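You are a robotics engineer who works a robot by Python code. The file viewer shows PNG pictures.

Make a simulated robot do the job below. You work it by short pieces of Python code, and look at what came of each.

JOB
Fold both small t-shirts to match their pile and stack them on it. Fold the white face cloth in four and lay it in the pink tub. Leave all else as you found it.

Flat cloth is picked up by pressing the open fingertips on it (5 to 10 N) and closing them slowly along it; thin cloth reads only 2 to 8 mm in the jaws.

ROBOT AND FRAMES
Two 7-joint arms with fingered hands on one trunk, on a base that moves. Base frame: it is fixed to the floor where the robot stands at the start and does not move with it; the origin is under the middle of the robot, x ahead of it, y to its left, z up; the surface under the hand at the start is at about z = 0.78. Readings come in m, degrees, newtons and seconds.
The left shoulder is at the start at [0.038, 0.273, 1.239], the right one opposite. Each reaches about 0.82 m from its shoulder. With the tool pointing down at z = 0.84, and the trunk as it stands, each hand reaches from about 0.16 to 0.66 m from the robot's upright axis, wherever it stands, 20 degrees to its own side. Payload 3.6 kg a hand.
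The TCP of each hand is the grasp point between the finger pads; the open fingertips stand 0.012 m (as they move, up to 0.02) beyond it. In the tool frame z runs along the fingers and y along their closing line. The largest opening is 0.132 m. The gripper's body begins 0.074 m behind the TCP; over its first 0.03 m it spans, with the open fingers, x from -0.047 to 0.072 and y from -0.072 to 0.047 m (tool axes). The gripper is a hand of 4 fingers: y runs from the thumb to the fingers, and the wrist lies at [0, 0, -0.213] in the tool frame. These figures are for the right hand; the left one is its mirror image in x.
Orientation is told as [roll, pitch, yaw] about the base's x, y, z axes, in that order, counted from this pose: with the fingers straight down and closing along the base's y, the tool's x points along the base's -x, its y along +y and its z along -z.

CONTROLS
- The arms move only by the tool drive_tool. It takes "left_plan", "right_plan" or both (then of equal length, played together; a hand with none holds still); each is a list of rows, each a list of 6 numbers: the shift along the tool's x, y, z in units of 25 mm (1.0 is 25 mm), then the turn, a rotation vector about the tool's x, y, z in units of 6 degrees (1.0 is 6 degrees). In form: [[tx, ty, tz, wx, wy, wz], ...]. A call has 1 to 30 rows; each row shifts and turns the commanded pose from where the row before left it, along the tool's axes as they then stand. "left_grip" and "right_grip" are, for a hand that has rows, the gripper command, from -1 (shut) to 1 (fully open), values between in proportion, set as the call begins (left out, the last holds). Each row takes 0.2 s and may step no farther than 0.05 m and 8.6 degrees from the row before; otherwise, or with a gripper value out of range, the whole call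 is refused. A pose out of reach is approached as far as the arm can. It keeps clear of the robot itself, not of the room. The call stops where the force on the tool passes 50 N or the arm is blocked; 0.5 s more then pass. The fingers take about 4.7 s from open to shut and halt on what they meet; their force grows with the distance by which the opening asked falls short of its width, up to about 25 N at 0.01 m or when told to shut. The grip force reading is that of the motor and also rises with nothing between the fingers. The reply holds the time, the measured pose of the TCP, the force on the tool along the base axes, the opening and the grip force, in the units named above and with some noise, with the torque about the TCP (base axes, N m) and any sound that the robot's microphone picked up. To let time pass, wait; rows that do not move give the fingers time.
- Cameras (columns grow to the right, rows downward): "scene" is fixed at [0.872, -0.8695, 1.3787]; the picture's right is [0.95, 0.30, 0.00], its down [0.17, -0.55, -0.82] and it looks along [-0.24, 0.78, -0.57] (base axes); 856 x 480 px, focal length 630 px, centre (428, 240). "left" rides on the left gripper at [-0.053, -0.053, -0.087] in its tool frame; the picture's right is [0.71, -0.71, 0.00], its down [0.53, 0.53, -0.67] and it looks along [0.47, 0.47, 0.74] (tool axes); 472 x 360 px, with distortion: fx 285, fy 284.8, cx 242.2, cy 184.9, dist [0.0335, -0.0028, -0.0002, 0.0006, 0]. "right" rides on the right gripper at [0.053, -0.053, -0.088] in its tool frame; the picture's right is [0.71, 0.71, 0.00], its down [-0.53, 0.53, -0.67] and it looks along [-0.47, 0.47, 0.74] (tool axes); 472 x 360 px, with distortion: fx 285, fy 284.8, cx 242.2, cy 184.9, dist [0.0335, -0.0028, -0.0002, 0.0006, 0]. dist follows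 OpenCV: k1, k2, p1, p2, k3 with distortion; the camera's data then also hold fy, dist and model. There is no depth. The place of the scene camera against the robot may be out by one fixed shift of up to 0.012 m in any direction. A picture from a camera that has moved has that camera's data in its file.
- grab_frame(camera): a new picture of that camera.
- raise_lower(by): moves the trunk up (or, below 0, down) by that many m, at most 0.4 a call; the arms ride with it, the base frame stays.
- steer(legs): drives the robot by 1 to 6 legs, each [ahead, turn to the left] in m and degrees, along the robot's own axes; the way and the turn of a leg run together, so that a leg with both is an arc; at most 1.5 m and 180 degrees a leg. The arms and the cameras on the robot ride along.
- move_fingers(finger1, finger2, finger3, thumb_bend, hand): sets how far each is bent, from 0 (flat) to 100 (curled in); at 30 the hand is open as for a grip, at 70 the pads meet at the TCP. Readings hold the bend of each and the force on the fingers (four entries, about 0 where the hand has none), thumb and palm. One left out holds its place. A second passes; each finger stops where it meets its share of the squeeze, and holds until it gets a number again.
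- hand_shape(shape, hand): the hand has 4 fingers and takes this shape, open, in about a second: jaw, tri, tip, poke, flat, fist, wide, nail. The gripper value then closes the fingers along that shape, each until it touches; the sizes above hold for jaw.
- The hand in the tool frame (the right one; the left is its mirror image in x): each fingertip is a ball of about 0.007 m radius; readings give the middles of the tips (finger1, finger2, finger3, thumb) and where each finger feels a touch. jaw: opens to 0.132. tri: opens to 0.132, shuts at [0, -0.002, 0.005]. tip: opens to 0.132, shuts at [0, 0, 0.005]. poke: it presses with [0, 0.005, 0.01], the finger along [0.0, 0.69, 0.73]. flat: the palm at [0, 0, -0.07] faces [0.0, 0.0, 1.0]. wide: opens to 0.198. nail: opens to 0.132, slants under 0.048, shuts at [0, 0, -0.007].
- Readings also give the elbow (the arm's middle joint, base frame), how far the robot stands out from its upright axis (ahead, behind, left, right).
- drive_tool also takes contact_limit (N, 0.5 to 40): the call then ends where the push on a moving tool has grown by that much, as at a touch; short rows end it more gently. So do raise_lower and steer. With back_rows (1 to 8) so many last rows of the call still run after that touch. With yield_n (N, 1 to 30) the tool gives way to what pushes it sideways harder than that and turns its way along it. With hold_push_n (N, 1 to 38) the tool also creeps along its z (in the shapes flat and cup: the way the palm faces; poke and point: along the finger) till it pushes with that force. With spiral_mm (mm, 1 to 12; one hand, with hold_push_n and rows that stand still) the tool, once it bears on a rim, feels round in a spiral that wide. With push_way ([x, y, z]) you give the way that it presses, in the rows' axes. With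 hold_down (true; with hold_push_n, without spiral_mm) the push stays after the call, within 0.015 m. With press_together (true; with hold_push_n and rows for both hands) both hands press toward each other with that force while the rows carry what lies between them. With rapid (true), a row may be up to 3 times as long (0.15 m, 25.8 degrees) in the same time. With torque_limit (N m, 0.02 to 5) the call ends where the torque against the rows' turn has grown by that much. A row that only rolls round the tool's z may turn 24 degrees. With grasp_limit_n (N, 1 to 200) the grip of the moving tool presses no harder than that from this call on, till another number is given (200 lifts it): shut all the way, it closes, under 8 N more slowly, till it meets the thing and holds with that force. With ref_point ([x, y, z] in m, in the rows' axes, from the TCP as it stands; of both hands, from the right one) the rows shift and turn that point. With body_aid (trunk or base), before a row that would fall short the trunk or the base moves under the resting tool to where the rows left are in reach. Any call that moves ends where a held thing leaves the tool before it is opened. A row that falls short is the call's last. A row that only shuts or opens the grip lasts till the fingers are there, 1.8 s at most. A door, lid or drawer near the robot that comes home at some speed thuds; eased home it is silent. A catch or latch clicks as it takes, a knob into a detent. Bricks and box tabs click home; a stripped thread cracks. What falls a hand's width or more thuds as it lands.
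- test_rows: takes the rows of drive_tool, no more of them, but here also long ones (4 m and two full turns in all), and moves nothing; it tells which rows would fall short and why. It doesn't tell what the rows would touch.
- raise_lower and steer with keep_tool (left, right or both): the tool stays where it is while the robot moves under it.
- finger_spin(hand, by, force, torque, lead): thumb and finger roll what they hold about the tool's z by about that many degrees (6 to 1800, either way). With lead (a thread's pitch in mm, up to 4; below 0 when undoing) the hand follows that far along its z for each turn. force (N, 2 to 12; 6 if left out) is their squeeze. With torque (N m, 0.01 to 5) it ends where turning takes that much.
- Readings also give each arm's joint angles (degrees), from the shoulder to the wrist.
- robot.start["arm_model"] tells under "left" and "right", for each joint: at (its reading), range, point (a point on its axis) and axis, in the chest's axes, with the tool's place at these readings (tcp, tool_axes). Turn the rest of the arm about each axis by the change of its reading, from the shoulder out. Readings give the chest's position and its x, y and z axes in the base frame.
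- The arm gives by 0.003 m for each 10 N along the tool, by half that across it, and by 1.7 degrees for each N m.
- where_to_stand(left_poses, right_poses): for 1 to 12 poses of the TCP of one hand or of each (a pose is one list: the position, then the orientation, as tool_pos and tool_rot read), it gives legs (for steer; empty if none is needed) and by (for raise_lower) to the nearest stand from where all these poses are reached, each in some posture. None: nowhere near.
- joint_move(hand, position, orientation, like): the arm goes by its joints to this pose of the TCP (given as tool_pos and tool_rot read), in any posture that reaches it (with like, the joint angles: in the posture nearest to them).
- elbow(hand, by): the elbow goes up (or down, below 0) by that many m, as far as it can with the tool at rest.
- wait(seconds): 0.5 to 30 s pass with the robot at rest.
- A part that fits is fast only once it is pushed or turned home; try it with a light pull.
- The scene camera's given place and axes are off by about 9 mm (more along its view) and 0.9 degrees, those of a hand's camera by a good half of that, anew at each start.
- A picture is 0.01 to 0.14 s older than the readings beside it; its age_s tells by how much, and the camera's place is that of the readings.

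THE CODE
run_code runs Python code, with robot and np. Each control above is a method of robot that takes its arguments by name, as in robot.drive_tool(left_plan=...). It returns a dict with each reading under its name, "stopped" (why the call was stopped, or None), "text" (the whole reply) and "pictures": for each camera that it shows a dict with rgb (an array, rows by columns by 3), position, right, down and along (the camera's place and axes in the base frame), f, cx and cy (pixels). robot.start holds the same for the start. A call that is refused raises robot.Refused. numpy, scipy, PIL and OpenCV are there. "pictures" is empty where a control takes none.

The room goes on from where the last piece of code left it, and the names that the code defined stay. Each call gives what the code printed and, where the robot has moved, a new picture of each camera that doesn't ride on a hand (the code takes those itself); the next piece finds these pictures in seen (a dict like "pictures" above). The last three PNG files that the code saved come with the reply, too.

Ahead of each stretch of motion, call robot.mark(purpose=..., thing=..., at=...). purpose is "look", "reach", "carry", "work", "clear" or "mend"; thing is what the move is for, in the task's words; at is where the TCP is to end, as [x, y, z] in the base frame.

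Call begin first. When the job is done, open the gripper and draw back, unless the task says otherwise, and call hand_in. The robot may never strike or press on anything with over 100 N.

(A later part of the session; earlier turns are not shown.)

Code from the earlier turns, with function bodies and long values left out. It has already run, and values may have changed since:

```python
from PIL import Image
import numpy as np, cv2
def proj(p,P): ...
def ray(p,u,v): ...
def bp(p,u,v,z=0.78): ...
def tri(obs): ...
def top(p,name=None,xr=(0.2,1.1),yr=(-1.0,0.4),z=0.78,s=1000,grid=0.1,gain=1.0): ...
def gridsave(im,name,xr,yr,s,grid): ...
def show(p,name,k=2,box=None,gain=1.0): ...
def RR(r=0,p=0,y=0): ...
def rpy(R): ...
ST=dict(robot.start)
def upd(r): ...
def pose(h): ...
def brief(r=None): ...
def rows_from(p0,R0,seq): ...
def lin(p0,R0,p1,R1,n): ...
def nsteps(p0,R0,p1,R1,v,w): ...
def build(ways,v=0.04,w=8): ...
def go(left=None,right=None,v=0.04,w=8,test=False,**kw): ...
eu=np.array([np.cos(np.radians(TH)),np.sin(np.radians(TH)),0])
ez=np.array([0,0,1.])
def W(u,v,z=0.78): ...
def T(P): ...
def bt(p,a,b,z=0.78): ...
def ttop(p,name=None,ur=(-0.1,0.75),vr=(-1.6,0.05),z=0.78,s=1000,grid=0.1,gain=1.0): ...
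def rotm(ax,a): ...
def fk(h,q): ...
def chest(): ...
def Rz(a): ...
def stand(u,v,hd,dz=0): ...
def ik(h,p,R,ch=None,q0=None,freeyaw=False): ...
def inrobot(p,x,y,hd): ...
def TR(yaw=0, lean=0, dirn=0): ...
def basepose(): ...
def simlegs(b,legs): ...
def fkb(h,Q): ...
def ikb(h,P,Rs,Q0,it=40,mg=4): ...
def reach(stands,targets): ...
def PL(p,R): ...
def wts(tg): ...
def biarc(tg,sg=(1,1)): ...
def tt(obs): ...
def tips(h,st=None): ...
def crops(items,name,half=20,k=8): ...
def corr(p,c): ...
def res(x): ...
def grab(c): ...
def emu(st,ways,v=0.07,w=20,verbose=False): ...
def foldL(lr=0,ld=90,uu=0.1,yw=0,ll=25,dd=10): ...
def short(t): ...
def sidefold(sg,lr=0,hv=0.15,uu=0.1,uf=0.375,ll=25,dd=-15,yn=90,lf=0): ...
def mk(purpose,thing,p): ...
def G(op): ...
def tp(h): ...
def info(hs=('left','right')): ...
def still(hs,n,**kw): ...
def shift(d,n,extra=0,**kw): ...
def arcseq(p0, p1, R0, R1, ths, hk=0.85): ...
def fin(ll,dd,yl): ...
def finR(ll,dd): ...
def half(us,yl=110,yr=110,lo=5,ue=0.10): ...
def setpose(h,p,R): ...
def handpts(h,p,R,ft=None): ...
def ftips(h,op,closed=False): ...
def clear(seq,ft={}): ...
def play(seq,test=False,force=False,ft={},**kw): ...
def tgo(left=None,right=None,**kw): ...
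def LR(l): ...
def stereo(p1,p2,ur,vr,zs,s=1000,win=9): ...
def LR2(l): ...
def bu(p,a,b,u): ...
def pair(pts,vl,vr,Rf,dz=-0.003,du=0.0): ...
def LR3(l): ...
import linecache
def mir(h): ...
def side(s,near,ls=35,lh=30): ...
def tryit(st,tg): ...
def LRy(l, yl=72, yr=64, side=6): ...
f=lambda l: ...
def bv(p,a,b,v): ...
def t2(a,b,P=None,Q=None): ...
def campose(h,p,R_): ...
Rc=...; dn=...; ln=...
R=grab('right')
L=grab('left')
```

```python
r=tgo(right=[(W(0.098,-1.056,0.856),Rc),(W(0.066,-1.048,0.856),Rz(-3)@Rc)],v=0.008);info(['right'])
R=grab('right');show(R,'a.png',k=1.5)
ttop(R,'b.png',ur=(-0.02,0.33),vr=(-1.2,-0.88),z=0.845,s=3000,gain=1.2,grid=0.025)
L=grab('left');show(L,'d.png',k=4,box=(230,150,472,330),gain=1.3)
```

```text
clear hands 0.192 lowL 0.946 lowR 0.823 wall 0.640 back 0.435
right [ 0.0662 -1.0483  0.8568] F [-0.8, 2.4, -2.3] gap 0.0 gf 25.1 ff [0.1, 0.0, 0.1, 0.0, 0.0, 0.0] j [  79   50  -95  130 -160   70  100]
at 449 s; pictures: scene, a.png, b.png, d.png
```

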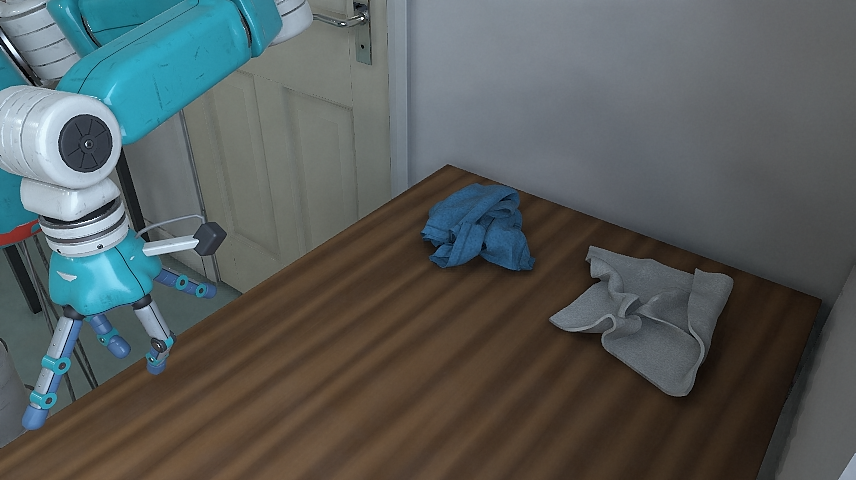

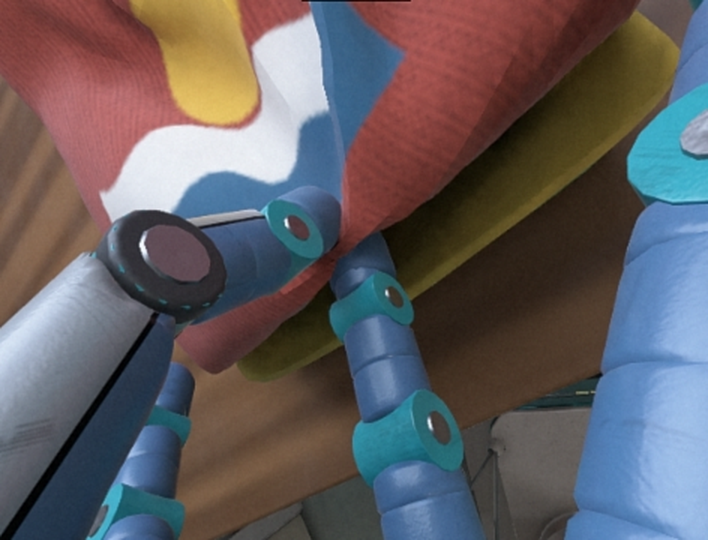

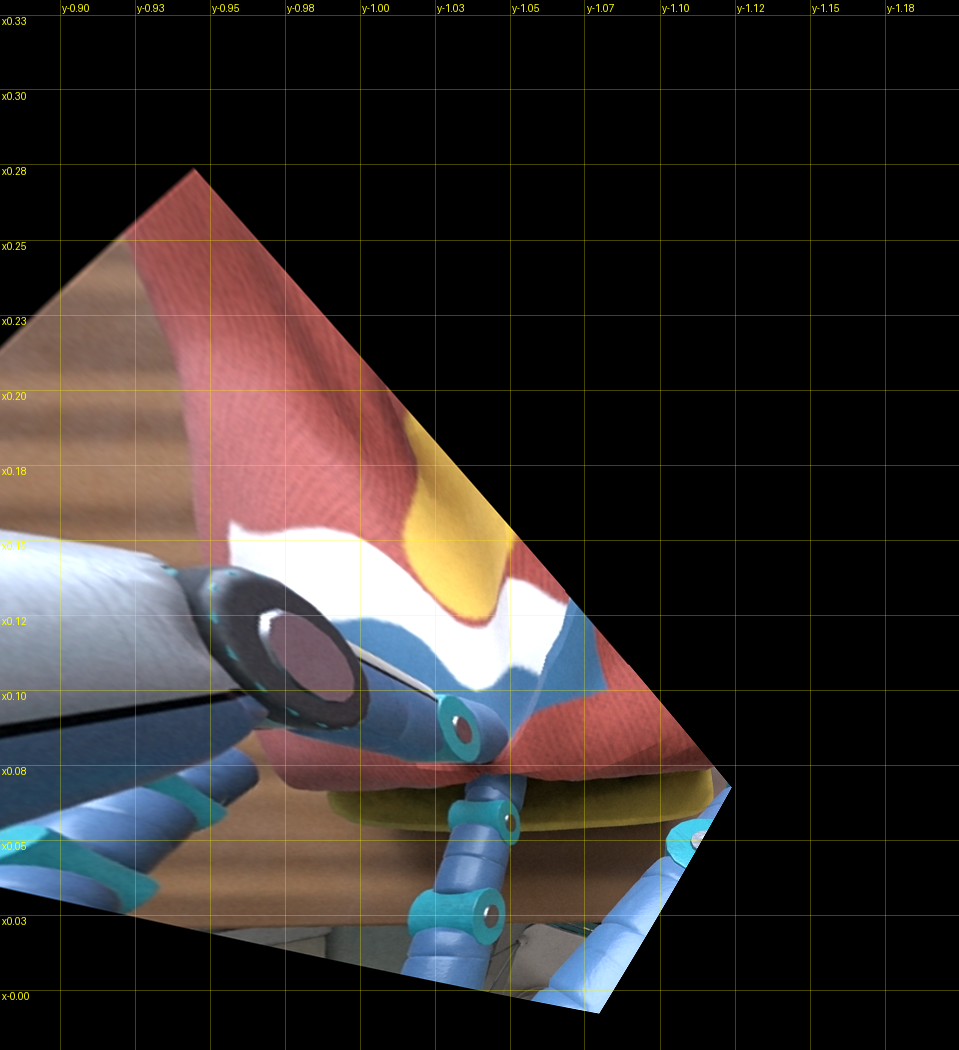

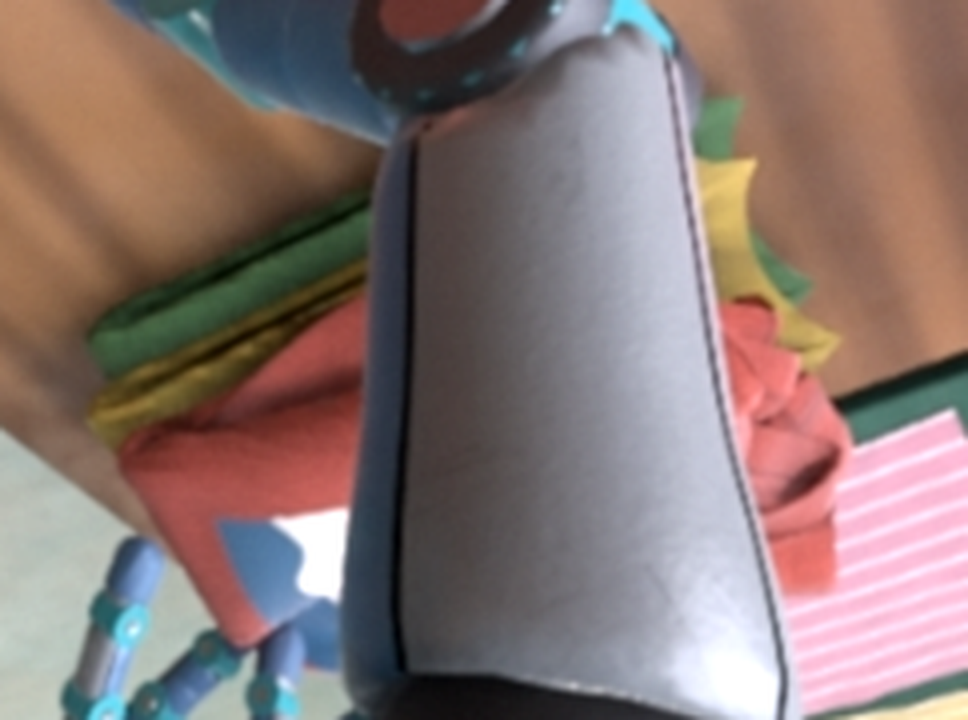

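```python
r=tgo(right=[(W(0.054,-1.046,0.854),None)],v=0.008)
mk('clear','red t-shirt',W(0.13,-1.13,0.99))
r=still(['right'],4,right_grip=G(0.03))
r=tgo(right=[(W(0.04,-1.048,0.875),TR(90,44,5)),(W(0.07,-1.08,0.95),TR(85,25,5)),(W(0.15,-1.12,1.0),TR(75,0,0))],v=[0.012,0.025,0.03],w=7);info(['right'])
R=grab('right');show(R,'a.png')
ttop(R,'b.png',ur=(-0.02,0.33),vr=(-1.2,-0.88),z=0.845,s=3000,gain=1.2,grid=0.025)
L=grab('left');show(L,'d.png',k=4,box=(230,150,472,330),gain=1.3)
```

```text
clear hands 0.213 lowL 0.946 lowR 0.832 wall 0.640 back 0.435
clear hands 0.177 lowL 0.946 lowR 0.829 wall 0.640 back 0.435
right [ 0.1493 -1.1196  1.0005] F [-0.2, -0.1, 0.1] gap 0.032 gf 0.0 ff [0.0, 0.1, 0.1, 0.1, 0.1, 0.0] j [103  41 -86  70 -72  88  46]
at 455 s; pictures: scene, a.png, b.png, d.png
```

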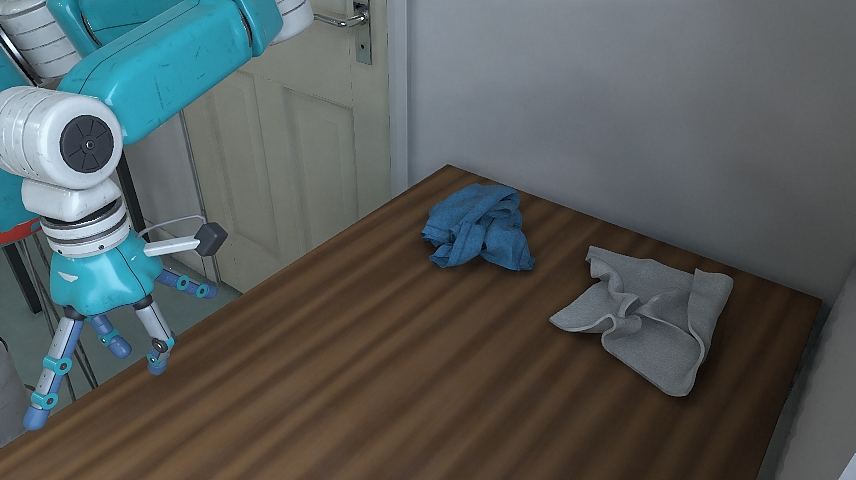

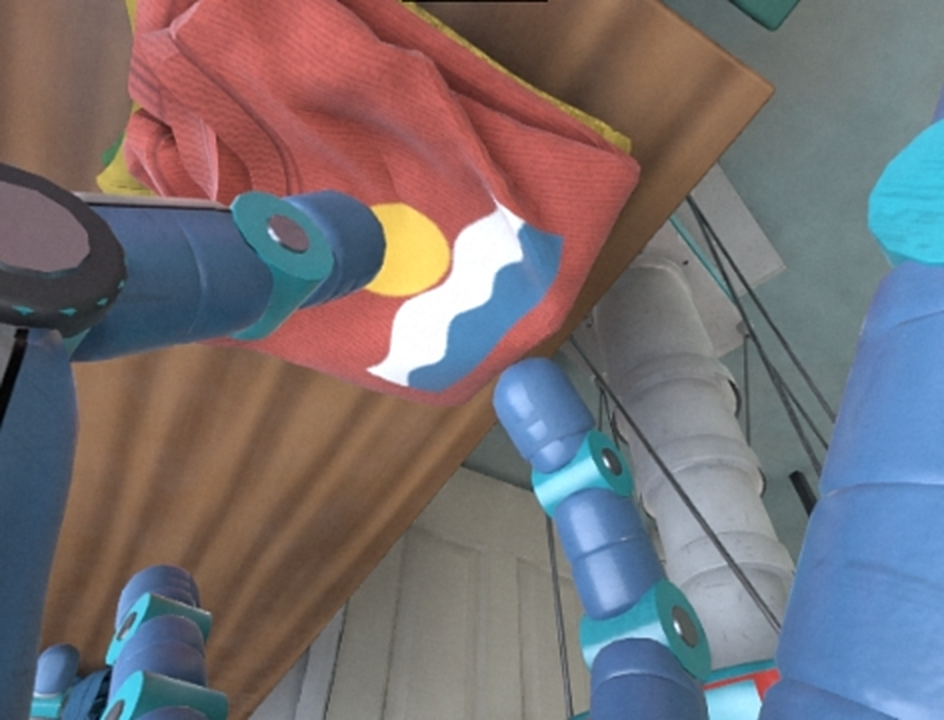

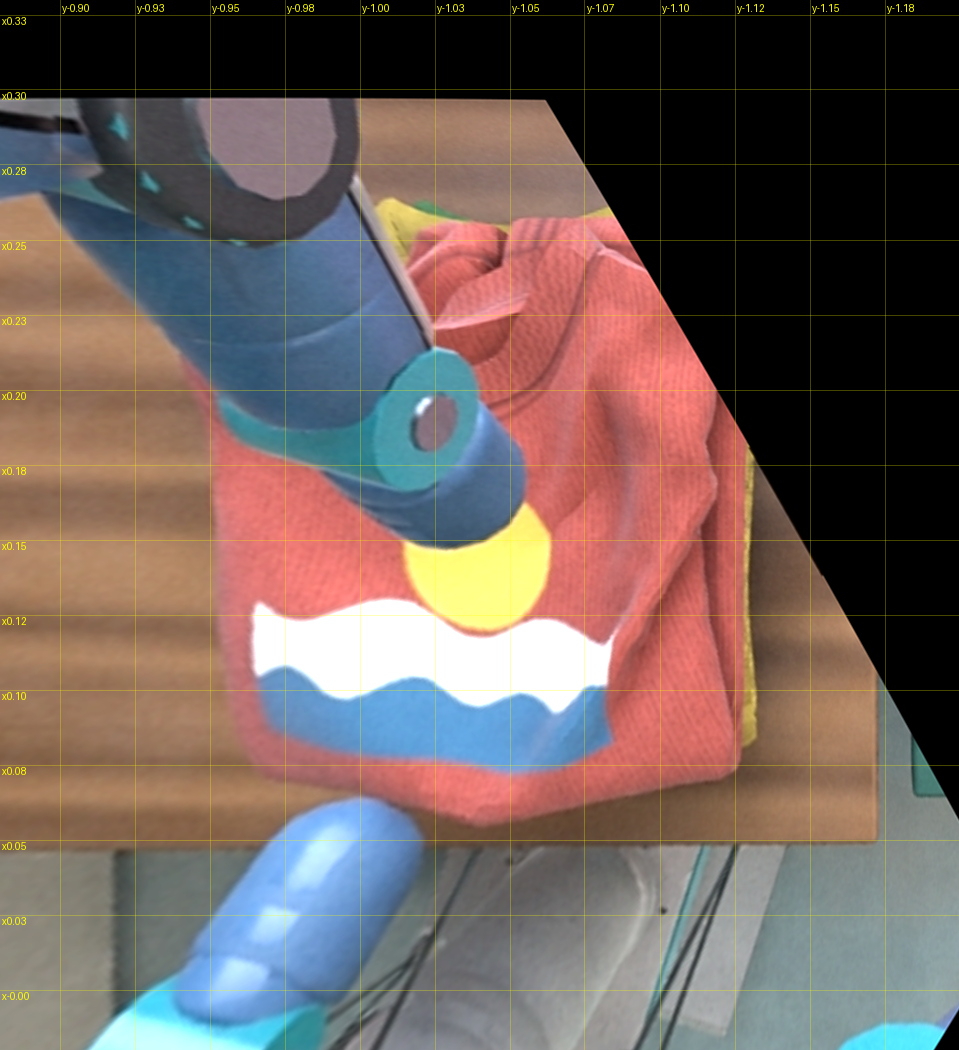

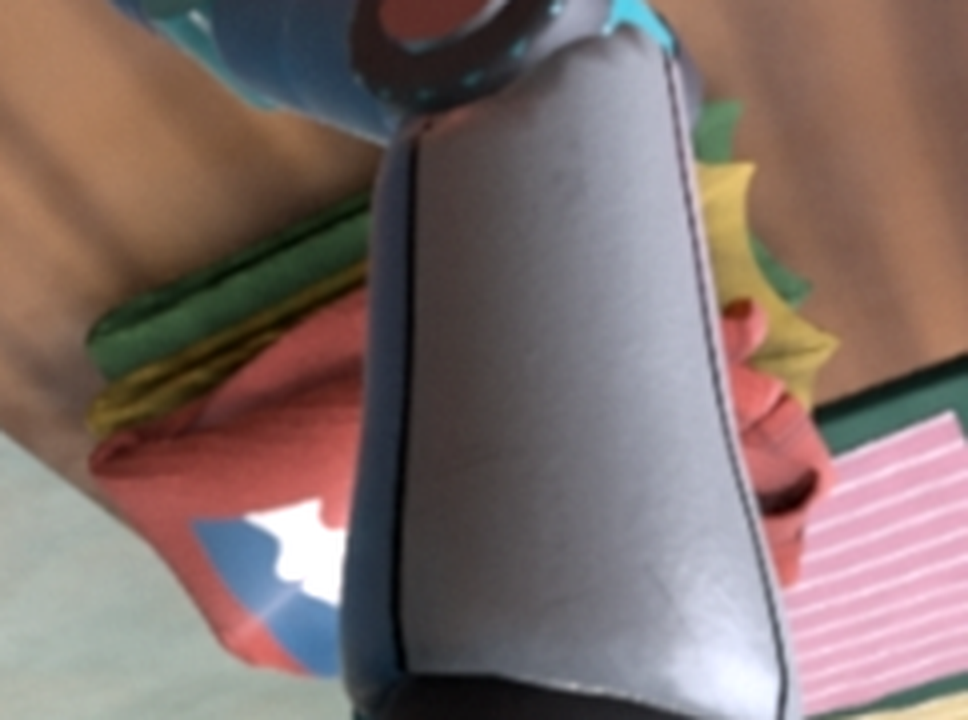

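```python
print('print near-left',t2((555,560),(408,388)))
print('right neck',t2((875,535),(150,15)),t2((865,545),(175,35)))
print('hem bump',t2((835,455),(130,140)))
ims=[grab('left')['rgb'].astype(float) for _ in range(4)]
I=Image.fromarray(np.clip(np.mean(ims,0)*1.3,0,255).astype(np.uint8)).crop((235,160,460,330)).rotate(180).resize((1350,1020),Image.BICUBIC);I.save('a.png')
```

```text
print near-left (array([ 0.1  , -0.969,  0.854]), 4.2)
right neck (array([ 0.257, -1.083,  0.846]), 7.1) (array([ 0.249, -1.082,  0.85 ]), 8.1)
hem bump (array([ 0.262, -1.021,  0.825]), 1.5)
at 455 s; pictures: a.png
```

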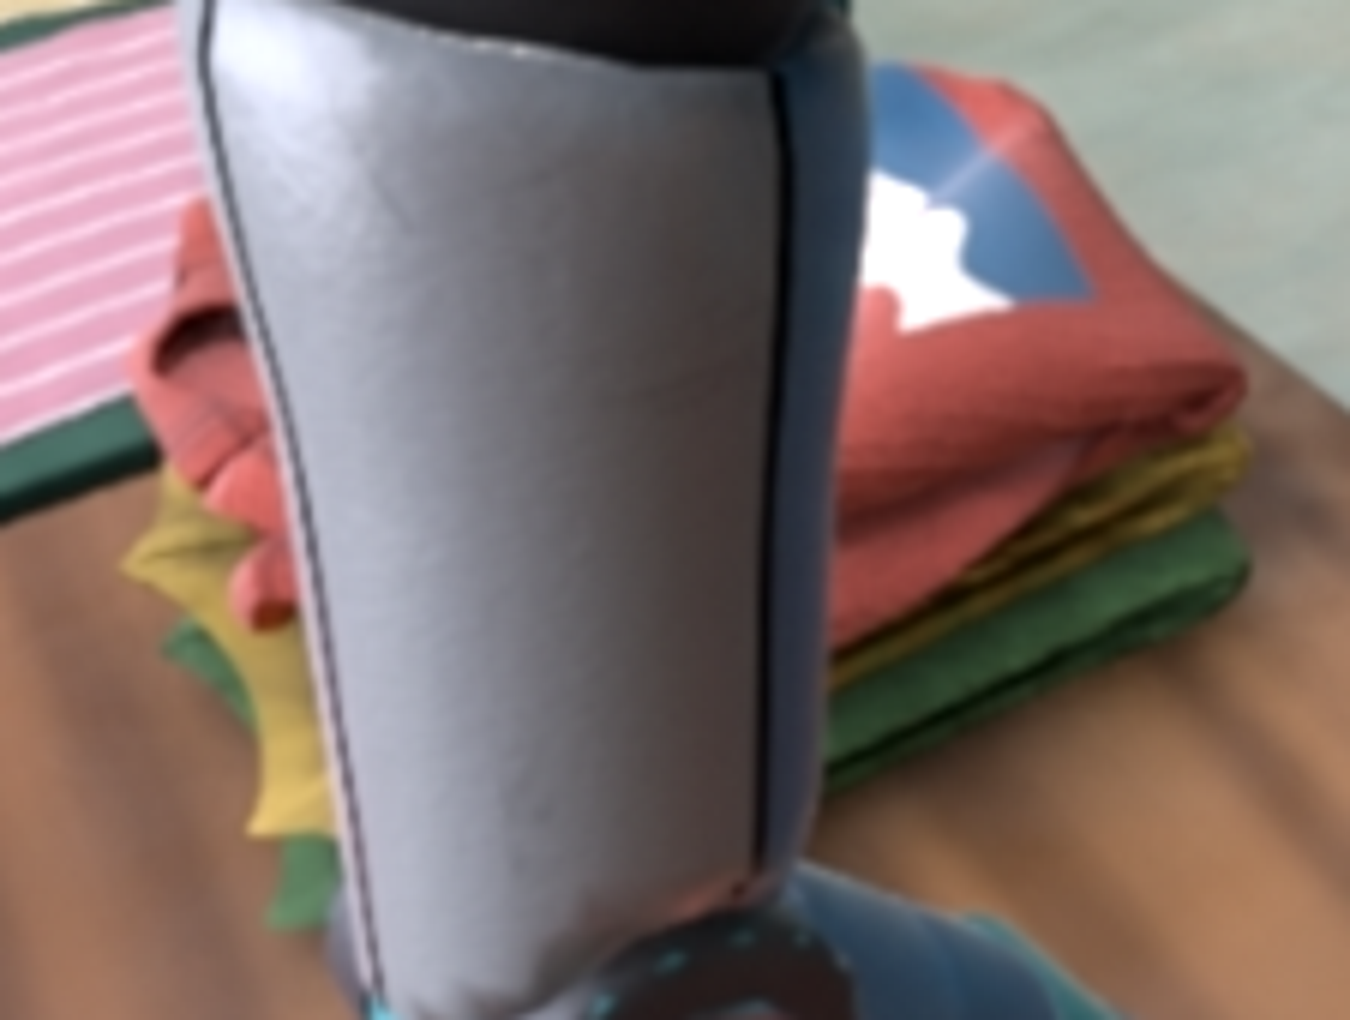

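```python
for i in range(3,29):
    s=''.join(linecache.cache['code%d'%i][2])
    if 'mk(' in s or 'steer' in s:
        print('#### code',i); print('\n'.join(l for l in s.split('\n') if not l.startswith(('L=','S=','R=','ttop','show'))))
ims=[grab('scene') for _ in range(6)]
Sb=dict(ims[0]);Sb['rgb']=np.mean([p['rgb'].astype(float) for p in ims],0)
show(Sb,'a.png',k=10,box=(410,170,550,285),gain=1.9)
```

```text
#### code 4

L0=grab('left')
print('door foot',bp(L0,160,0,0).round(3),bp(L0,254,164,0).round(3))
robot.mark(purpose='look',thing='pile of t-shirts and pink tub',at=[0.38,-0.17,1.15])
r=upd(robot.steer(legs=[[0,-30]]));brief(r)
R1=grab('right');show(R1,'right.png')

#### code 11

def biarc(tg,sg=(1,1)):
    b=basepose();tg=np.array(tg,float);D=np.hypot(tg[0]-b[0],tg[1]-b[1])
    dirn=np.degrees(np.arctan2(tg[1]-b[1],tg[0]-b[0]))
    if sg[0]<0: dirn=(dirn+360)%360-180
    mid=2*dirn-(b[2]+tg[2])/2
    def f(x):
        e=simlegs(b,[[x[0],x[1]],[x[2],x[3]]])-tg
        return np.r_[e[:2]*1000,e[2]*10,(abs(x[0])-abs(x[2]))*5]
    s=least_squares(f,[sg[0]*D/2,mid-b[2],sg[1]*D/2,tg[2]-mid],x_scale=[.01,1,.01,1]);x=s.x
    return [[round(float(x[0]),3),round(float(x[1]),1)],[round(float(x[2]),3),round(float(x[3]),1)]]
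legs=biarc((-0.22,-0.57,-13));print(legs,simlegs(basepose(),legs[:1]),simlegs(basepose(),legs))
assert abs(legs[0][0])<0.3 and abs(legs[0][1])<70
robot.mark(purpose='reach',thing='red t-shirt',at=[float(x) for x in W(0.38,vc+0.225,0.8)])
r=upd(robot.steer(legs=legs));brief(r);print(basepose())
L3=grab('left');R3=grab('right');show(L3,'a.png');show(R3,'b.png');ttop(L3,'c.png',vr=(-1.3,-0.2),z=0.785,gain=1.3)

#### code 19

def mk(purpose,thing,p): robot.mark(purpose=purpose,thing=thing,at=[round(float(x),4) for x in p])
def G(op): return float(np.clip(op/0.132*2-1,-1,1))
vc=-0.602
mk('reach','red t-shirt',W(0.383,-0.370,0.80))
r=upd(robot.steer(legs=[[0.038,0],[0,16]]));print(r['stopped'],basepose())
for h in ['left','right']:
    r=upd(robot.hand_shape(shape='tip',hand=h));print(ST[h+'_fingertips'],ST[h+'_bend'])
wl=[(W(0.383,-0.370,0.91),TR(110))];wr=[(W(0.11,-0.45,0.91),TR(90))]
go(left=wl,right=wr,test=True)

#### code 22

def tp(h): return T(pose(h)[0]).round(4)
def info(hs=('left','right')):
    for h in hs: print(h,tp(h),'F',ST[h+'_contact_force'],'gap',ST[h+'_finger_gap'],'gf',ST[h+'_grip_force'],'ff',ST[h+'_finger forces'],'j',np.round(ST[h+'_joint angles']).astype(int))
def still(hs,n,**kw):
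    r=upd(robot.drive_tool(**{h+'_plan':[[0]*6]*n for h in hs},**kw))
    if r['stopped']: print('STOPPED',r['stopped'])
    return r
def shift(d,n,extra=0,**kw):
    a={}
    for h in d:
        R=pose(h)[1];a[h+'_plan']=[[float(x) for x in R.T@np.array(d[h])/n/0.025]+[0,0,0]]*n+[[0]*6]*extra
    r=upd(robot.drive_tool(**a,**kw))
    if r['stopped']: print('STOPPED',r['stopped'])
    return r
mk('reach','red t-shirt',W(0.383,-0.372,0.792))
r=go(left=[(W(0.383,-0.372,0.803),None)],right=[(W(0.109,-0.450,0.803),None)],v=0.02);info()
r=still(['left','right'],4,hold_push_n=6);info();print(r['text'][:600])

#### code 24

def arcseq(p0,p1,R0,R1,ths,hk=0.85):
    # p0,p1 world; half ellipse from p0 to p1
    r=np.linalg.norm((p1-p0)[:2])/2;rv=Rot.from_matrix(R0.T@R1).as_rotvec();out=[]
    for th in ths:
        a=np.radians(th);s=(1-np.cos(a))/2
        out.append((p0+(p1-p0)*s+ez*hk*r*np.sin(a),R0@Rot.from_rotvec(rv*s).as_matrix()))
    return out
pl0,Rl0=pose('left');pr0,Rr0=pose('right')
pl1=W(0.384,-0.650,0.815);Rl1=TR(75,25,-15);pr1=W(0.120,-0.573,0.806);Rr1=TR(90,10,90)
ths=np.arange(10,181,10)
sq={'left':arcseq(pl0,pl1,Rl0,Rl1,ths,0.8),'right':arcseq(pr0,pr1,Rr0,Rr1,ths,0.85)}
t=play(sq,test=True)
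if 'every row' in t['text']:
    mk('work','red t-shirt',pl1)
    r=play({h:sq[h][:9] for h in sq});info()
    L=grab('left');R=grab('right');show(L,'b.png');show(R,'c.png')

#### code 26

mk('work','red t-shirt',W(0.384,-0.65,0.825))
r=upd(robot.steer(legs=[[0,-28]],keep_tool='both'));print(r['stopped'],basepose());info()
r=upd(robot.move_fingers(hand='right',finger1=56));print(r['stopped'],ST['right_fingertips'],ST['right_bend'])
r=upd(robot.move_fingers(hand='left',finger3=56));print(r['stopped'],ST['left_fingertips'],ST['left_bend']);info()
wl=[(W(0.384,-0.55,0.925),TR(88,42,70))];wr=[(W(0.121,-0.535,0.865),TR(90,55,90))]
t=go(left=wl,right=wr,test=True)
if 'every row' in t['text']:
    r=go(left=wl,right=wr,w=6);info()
at 455 s; pictures: a.png
```

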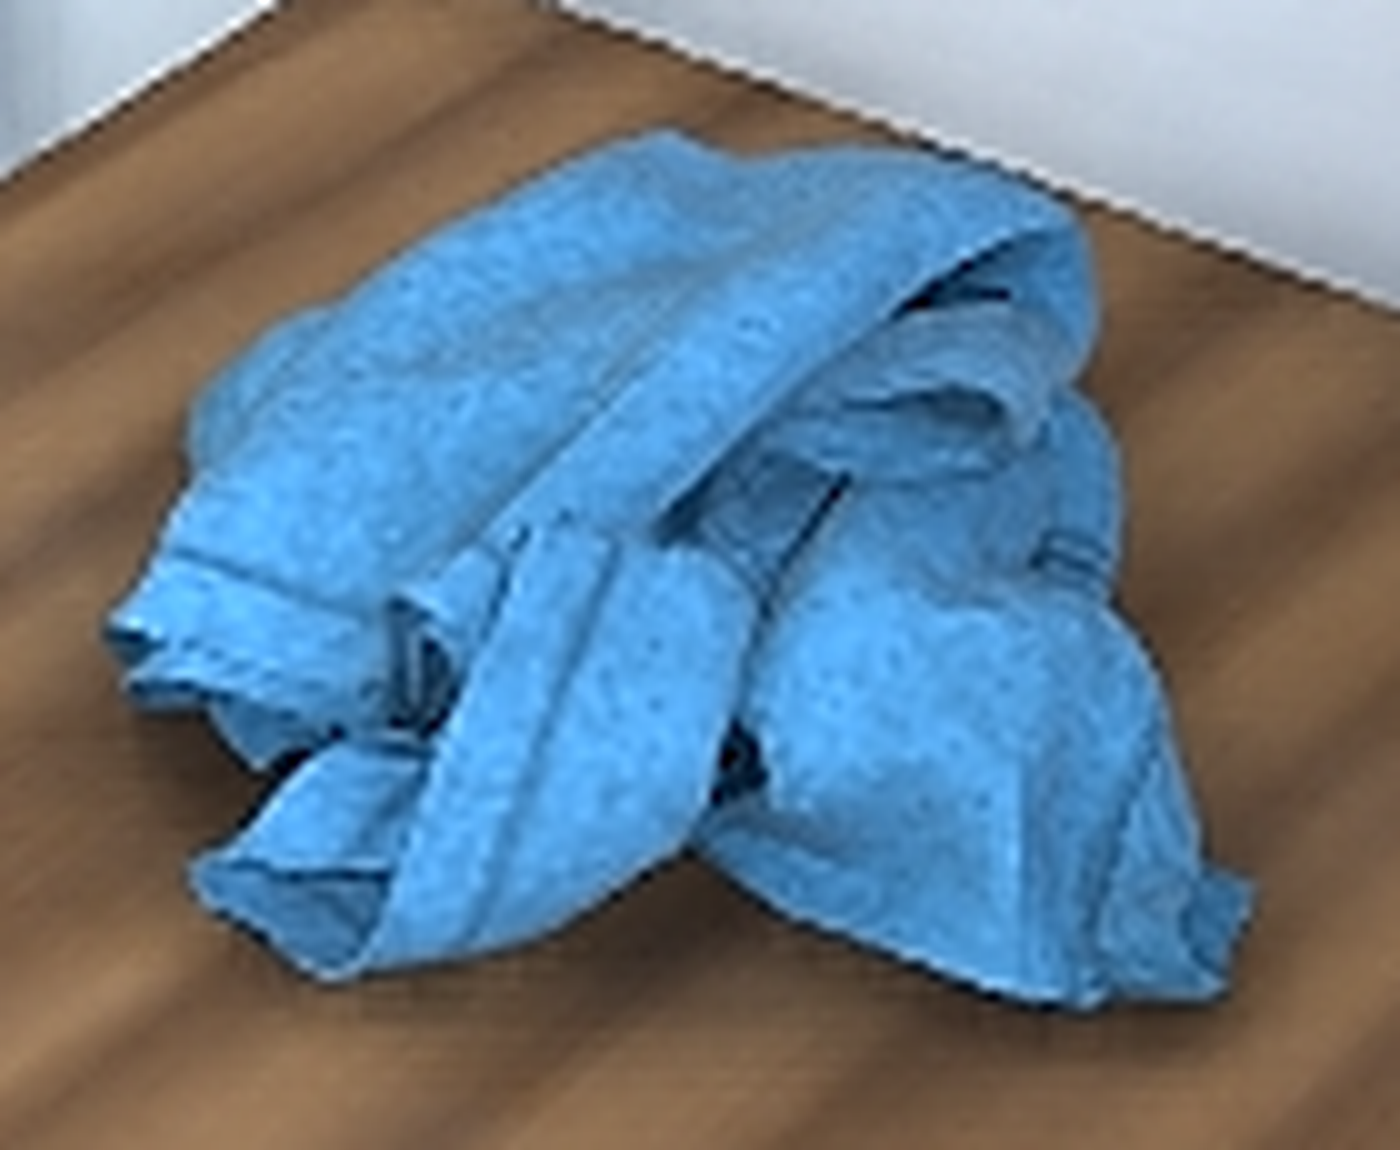

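```python
for nm,(a,b) in dict(armhole=(1070,555),edge1=(1120,600),neck=(1200,880),neckpt=(1250,885),sh=(1100,680)).items():
    print(nm,[bt(Sb,410+a/10,170+b/10,z) for z in (0.785,0.80)])
mk('reach','blue t-shirt',W(0.25,-0.17,0.80))
r=tgo(left=[(W(0.13,-0.86,1.0),TR(135,0,0))],right=[(W(0.02,-1.09,1.0),TR(65,0,0))],v=0.035,w=8,right_grip=G(0.03));info()
print(ST['stands out'],T(ST['left_elbow']))
L=grab('left');show(L,'a.png')
ttop(L,'b.png',ur=(-0.02,0.33),vr=(-1.2,-0.88),z=0.845,s=3000,gain=1.2,grid=0.025)
```

```text
armhole [array([ 0.2274, -0.1108,  0.785 ]), array([ 0.2381, -0.131 ,  0.8   ])]
edge1 [array([ 0.2411, -0.1173,  0.785 ]), array([ 0.2514, -0.1373,  0.8   ])]
neck [array([ 0.2913, -0.1773,  0.785 ]), array([ 0.3004, -0.1958,  0.8   ])]
neckpt [array([ 0.2982, -0.1736,  0.785 ]), array([ 0.307 , -0.1922,  0.8   ])]
sh [array([ 0.2505, -0.1396,  0.785 ]), array([ 0.2606, -0.1591,  0.8   ])]
clear hands 0.099 lowL 0.949 lowR 0.987 wall 0.649 back 0.442
left [ 0.1309 -0.8594  0.9998] F [0.3, 0.6, 0.1] gap 0.0298 gf 0.1 ff [0.0, 0.0, 0.1, 0.0, 0.0, 0.0] j [105  42 -83  92 -72  86 133]
right [ 0.0203 -1.0904  0.999 ] F [-0.4, -0.2, 0.1] gap 0.032 gf 0.1 ff [0.0, 0.1, 0.0, 0.0, 0.0, 0.0] j [106  58 -87 109 -71  81  78]
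[0.56, 0.26, 0.42, 0.49] [ 0.09174219 -0.5740228   1.2299    ]
at 456 s; pictures: scene, a.png, b.png
```

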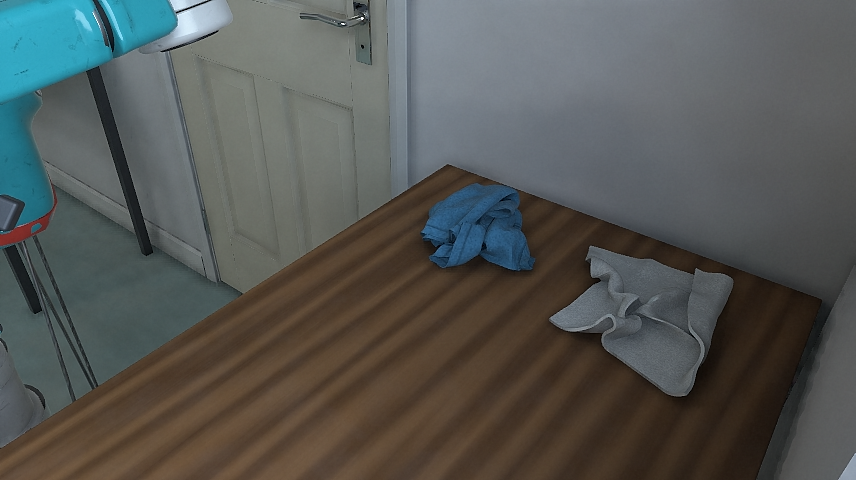

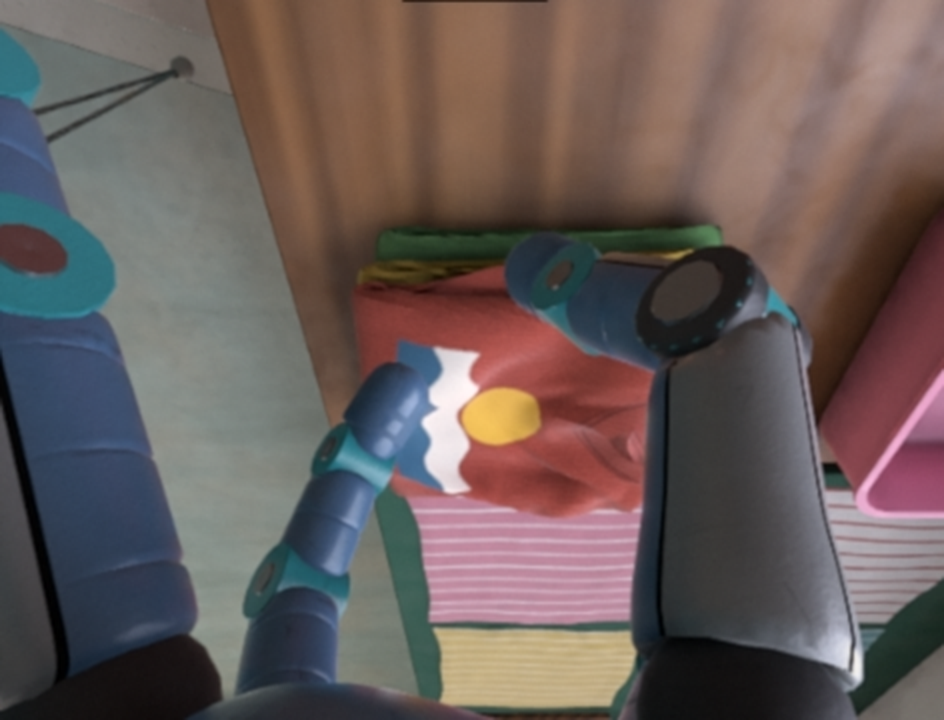

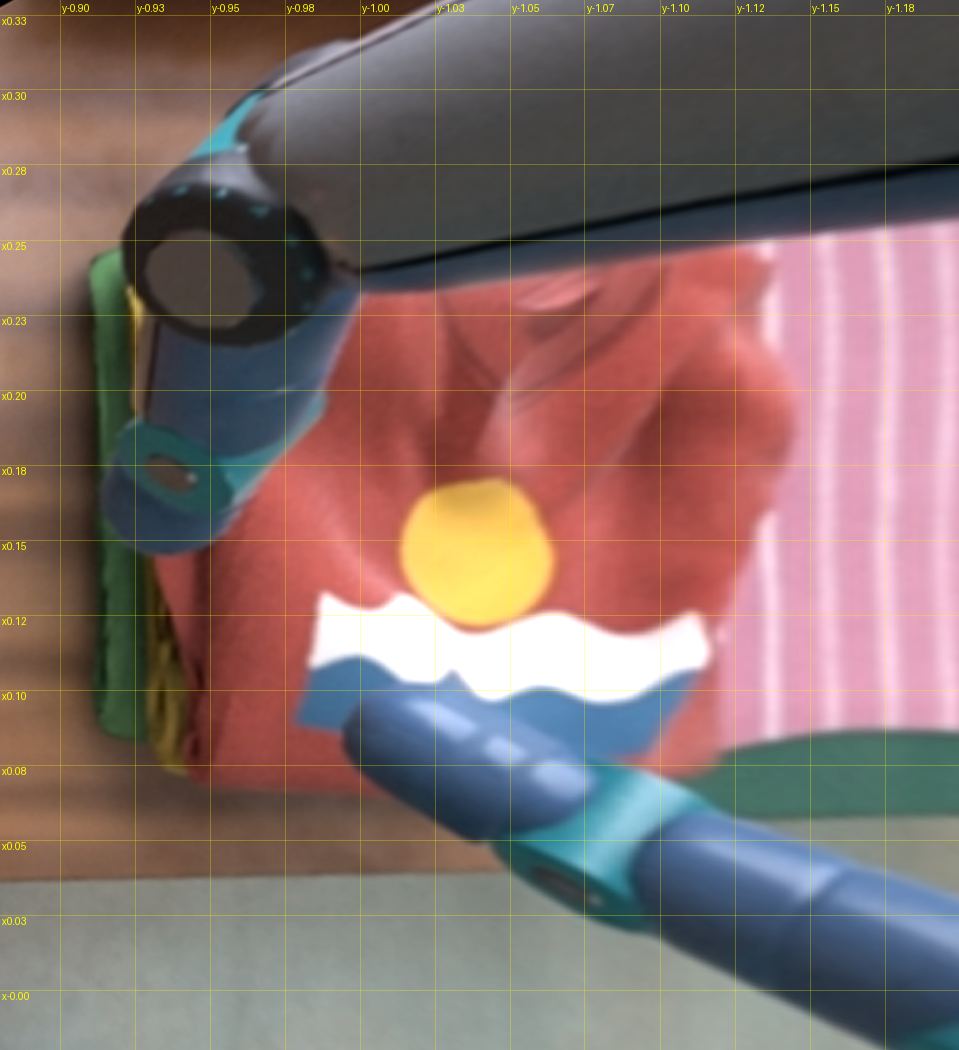

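```python
r=upd(robot.steer(legs=[[0.005,16]]));print(r['stopped'],basepose())
L=grab('left');R=grab('right');show(L,'a.png',k=4,box=(130,130,400,330),gain=1.3);show(R,'b.png')
ttop(R,'c.png',ur=(-0.02,0.33),vr=(-1.2,-0.88),z=0.845,s=3000,gain=1.2,grid=0.025)
```

```text
None [-0.33023566 -0.8218561  -1.3       ]
at 458 s; pictures: scene, a.png, b.png, c.png
```

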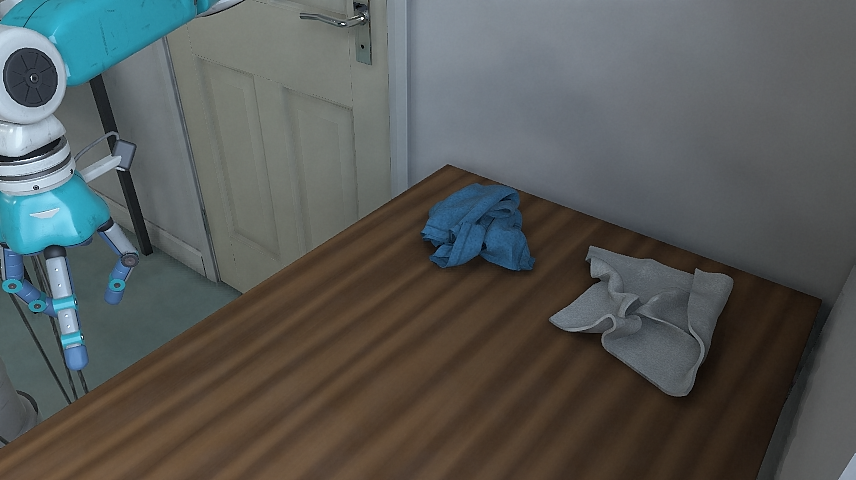

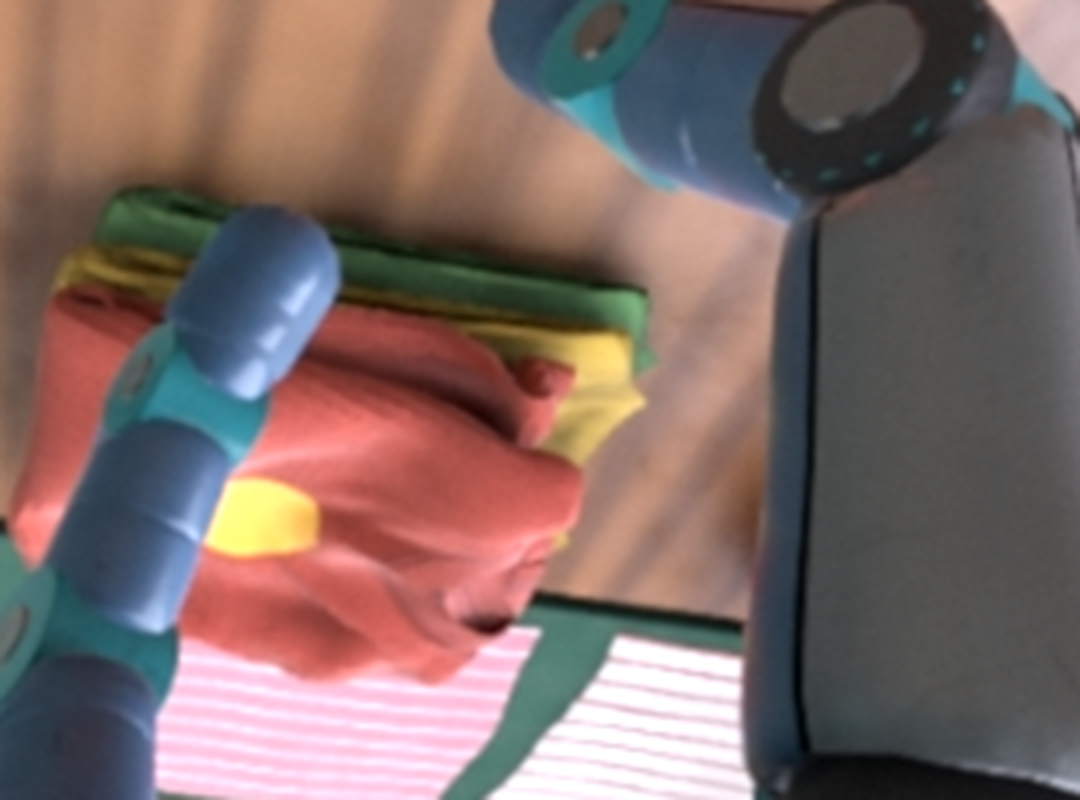

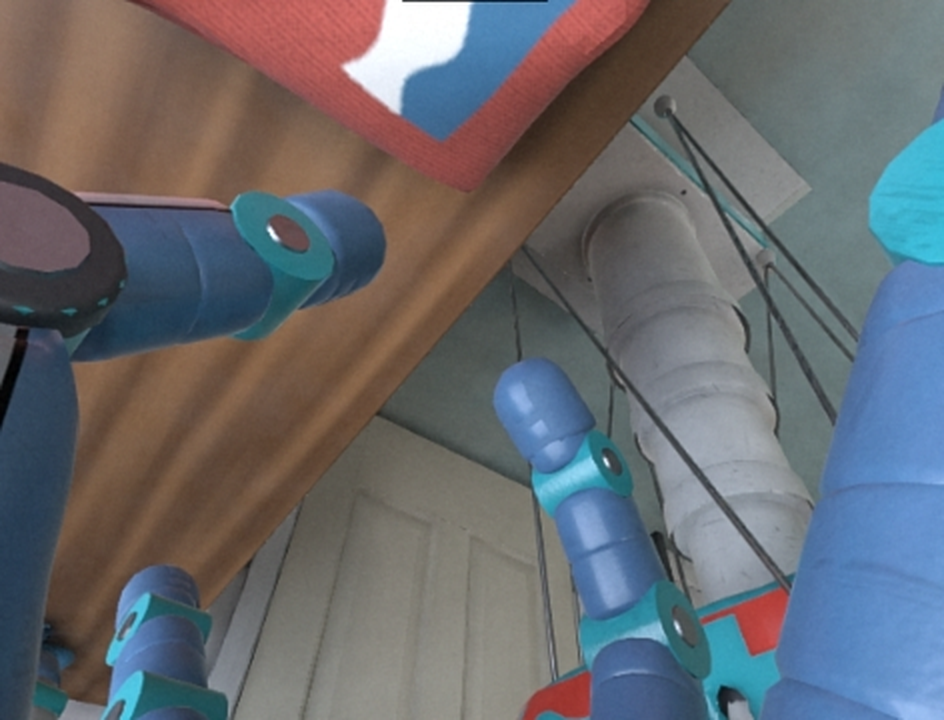

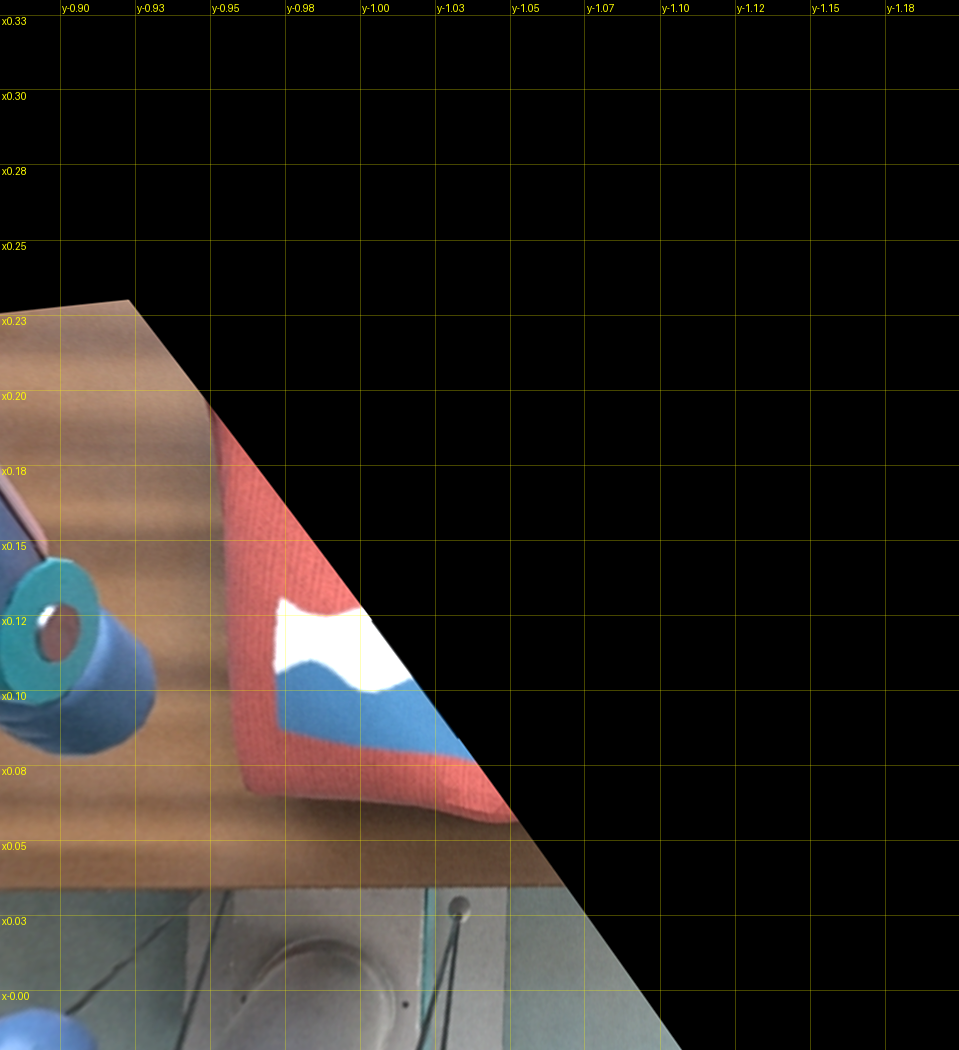

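```python
legs=[[0.01,66],[0.155,0],[0.01,-62]]
b=basepose()
for i in range(1,4): print(simlegs(b,[[d*1.05,a] for d,a in legs[:i]]).round(3))
e=simlegs(b,[[d*1.05,a] for d,a in legs]);assert e[0]<-0.22 and e[1]<-0.63
r=upd(robot.steer(legs=legs));print(r['stopped'],basepose());info()
print(ST['stands out'],T(ST['left_elbow']))
R=grab('right');show(R,'b.png')
```

```text
[-0.322 -0.817 64.7  ]
[-0.252 -0.669 64.7  ]
[-0.244 -0.664  2.7  ]
None [-0.246247   -0.66728565  2.8       ]
left [ 0.2068 -0.5547  0.9998] F [-0.3, 0.2, 0.0] gap 0.0298 gf 0.1 ff [0.0, 0.1, 0.0, 0.0, 0.0, 0.0] j [105  42 -83  93 -72  85 133]
right [ 0.1814 -0.8101  0.9988] F [-0.2, 0.1, -0.1] gap 0.032 gf 0.1 ff [0.0, 0.0, 0.0, 0.0, 0.0, 0.0] j [106  58 -87 109 -71  81  78]
[0.56, 0.26, 0.42, 0.49] [ 0.07260718 -0.29851333  1.2301    ]
at 465 s; pictures: scene, b.png
```

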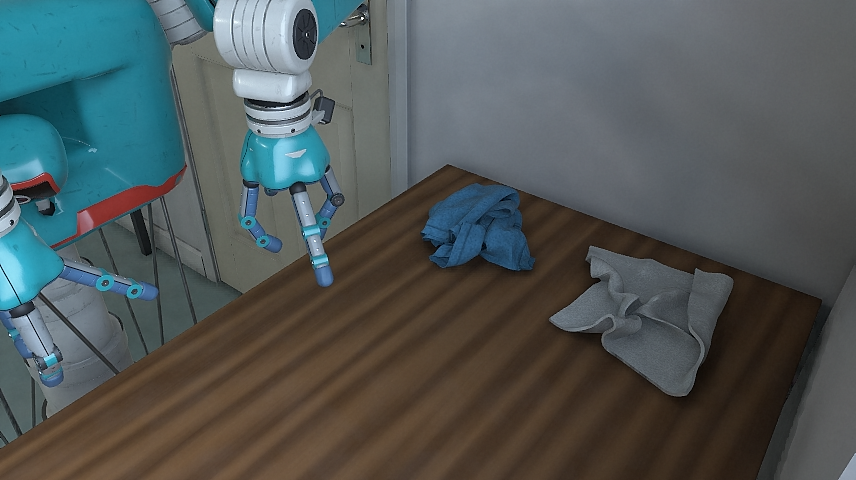

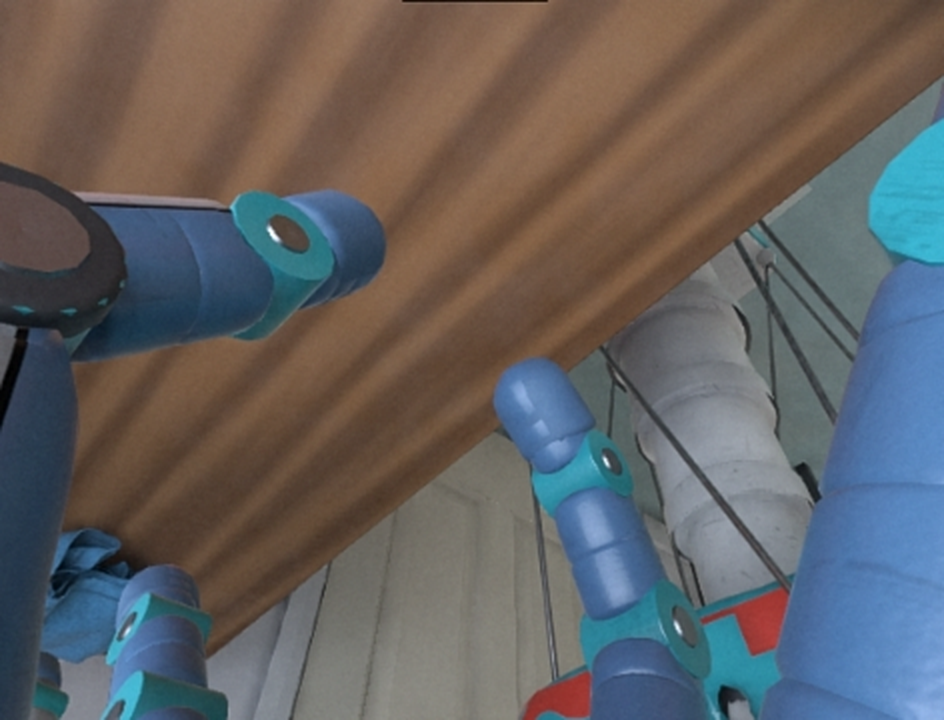

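```python
r=tgo(left=[(W(0.27,-0.36,0.96),TR(130,3,0))],v=0.04);print(T(ST['left_elbow']),ST['stands out'])
r=tgo(left=[(W(0.275,-0.17,0.90),TR(125,4,20))],v=0.035);print(T(ST['left_elbow']),ST['stands out']);info(['left'])
L=grab('left');show(L,'a.png',k=2.5,gain=1.4)
ttop(L,'b.png',ur=(0.05,0.38),vr=(-0.33,0.0),z=0.795,s=3000,gain=1.5,grid=0.025)
ttop(Sb,'c.png',ur=(0.05,0.38),vr=(-0.33,0.0),z=0.795,s=3000,gain=1.7,grid=0.025)
```

```text
clear hands 0.112 lowL 0.946 lowR 0.986 wall 0.253 back 0.352
[ 0.02475359 -0.18934706  1.1931    ] [0.6, 0.26, 0.54, 0.49]
clear hands 0.311 lowL 0.885 lowR 0.986 wall 0.066 back 0.352
[-0.02346738 -0.13771744  1.1628    ] [0.61, 0.26, 0.59, 0.49]
left [ 0.2751 -0.1712  0.8999] F [-0.4, 0.5, 0.4] gap 0.0298 gf 0.0 ff [0.1, 0.0, 0.0, 0.0, 0.0, 0.0] j [ 81  73 -85  74 -80  75  49]
at 468 s; pictures: scene, a.png, b.png, c.png
```

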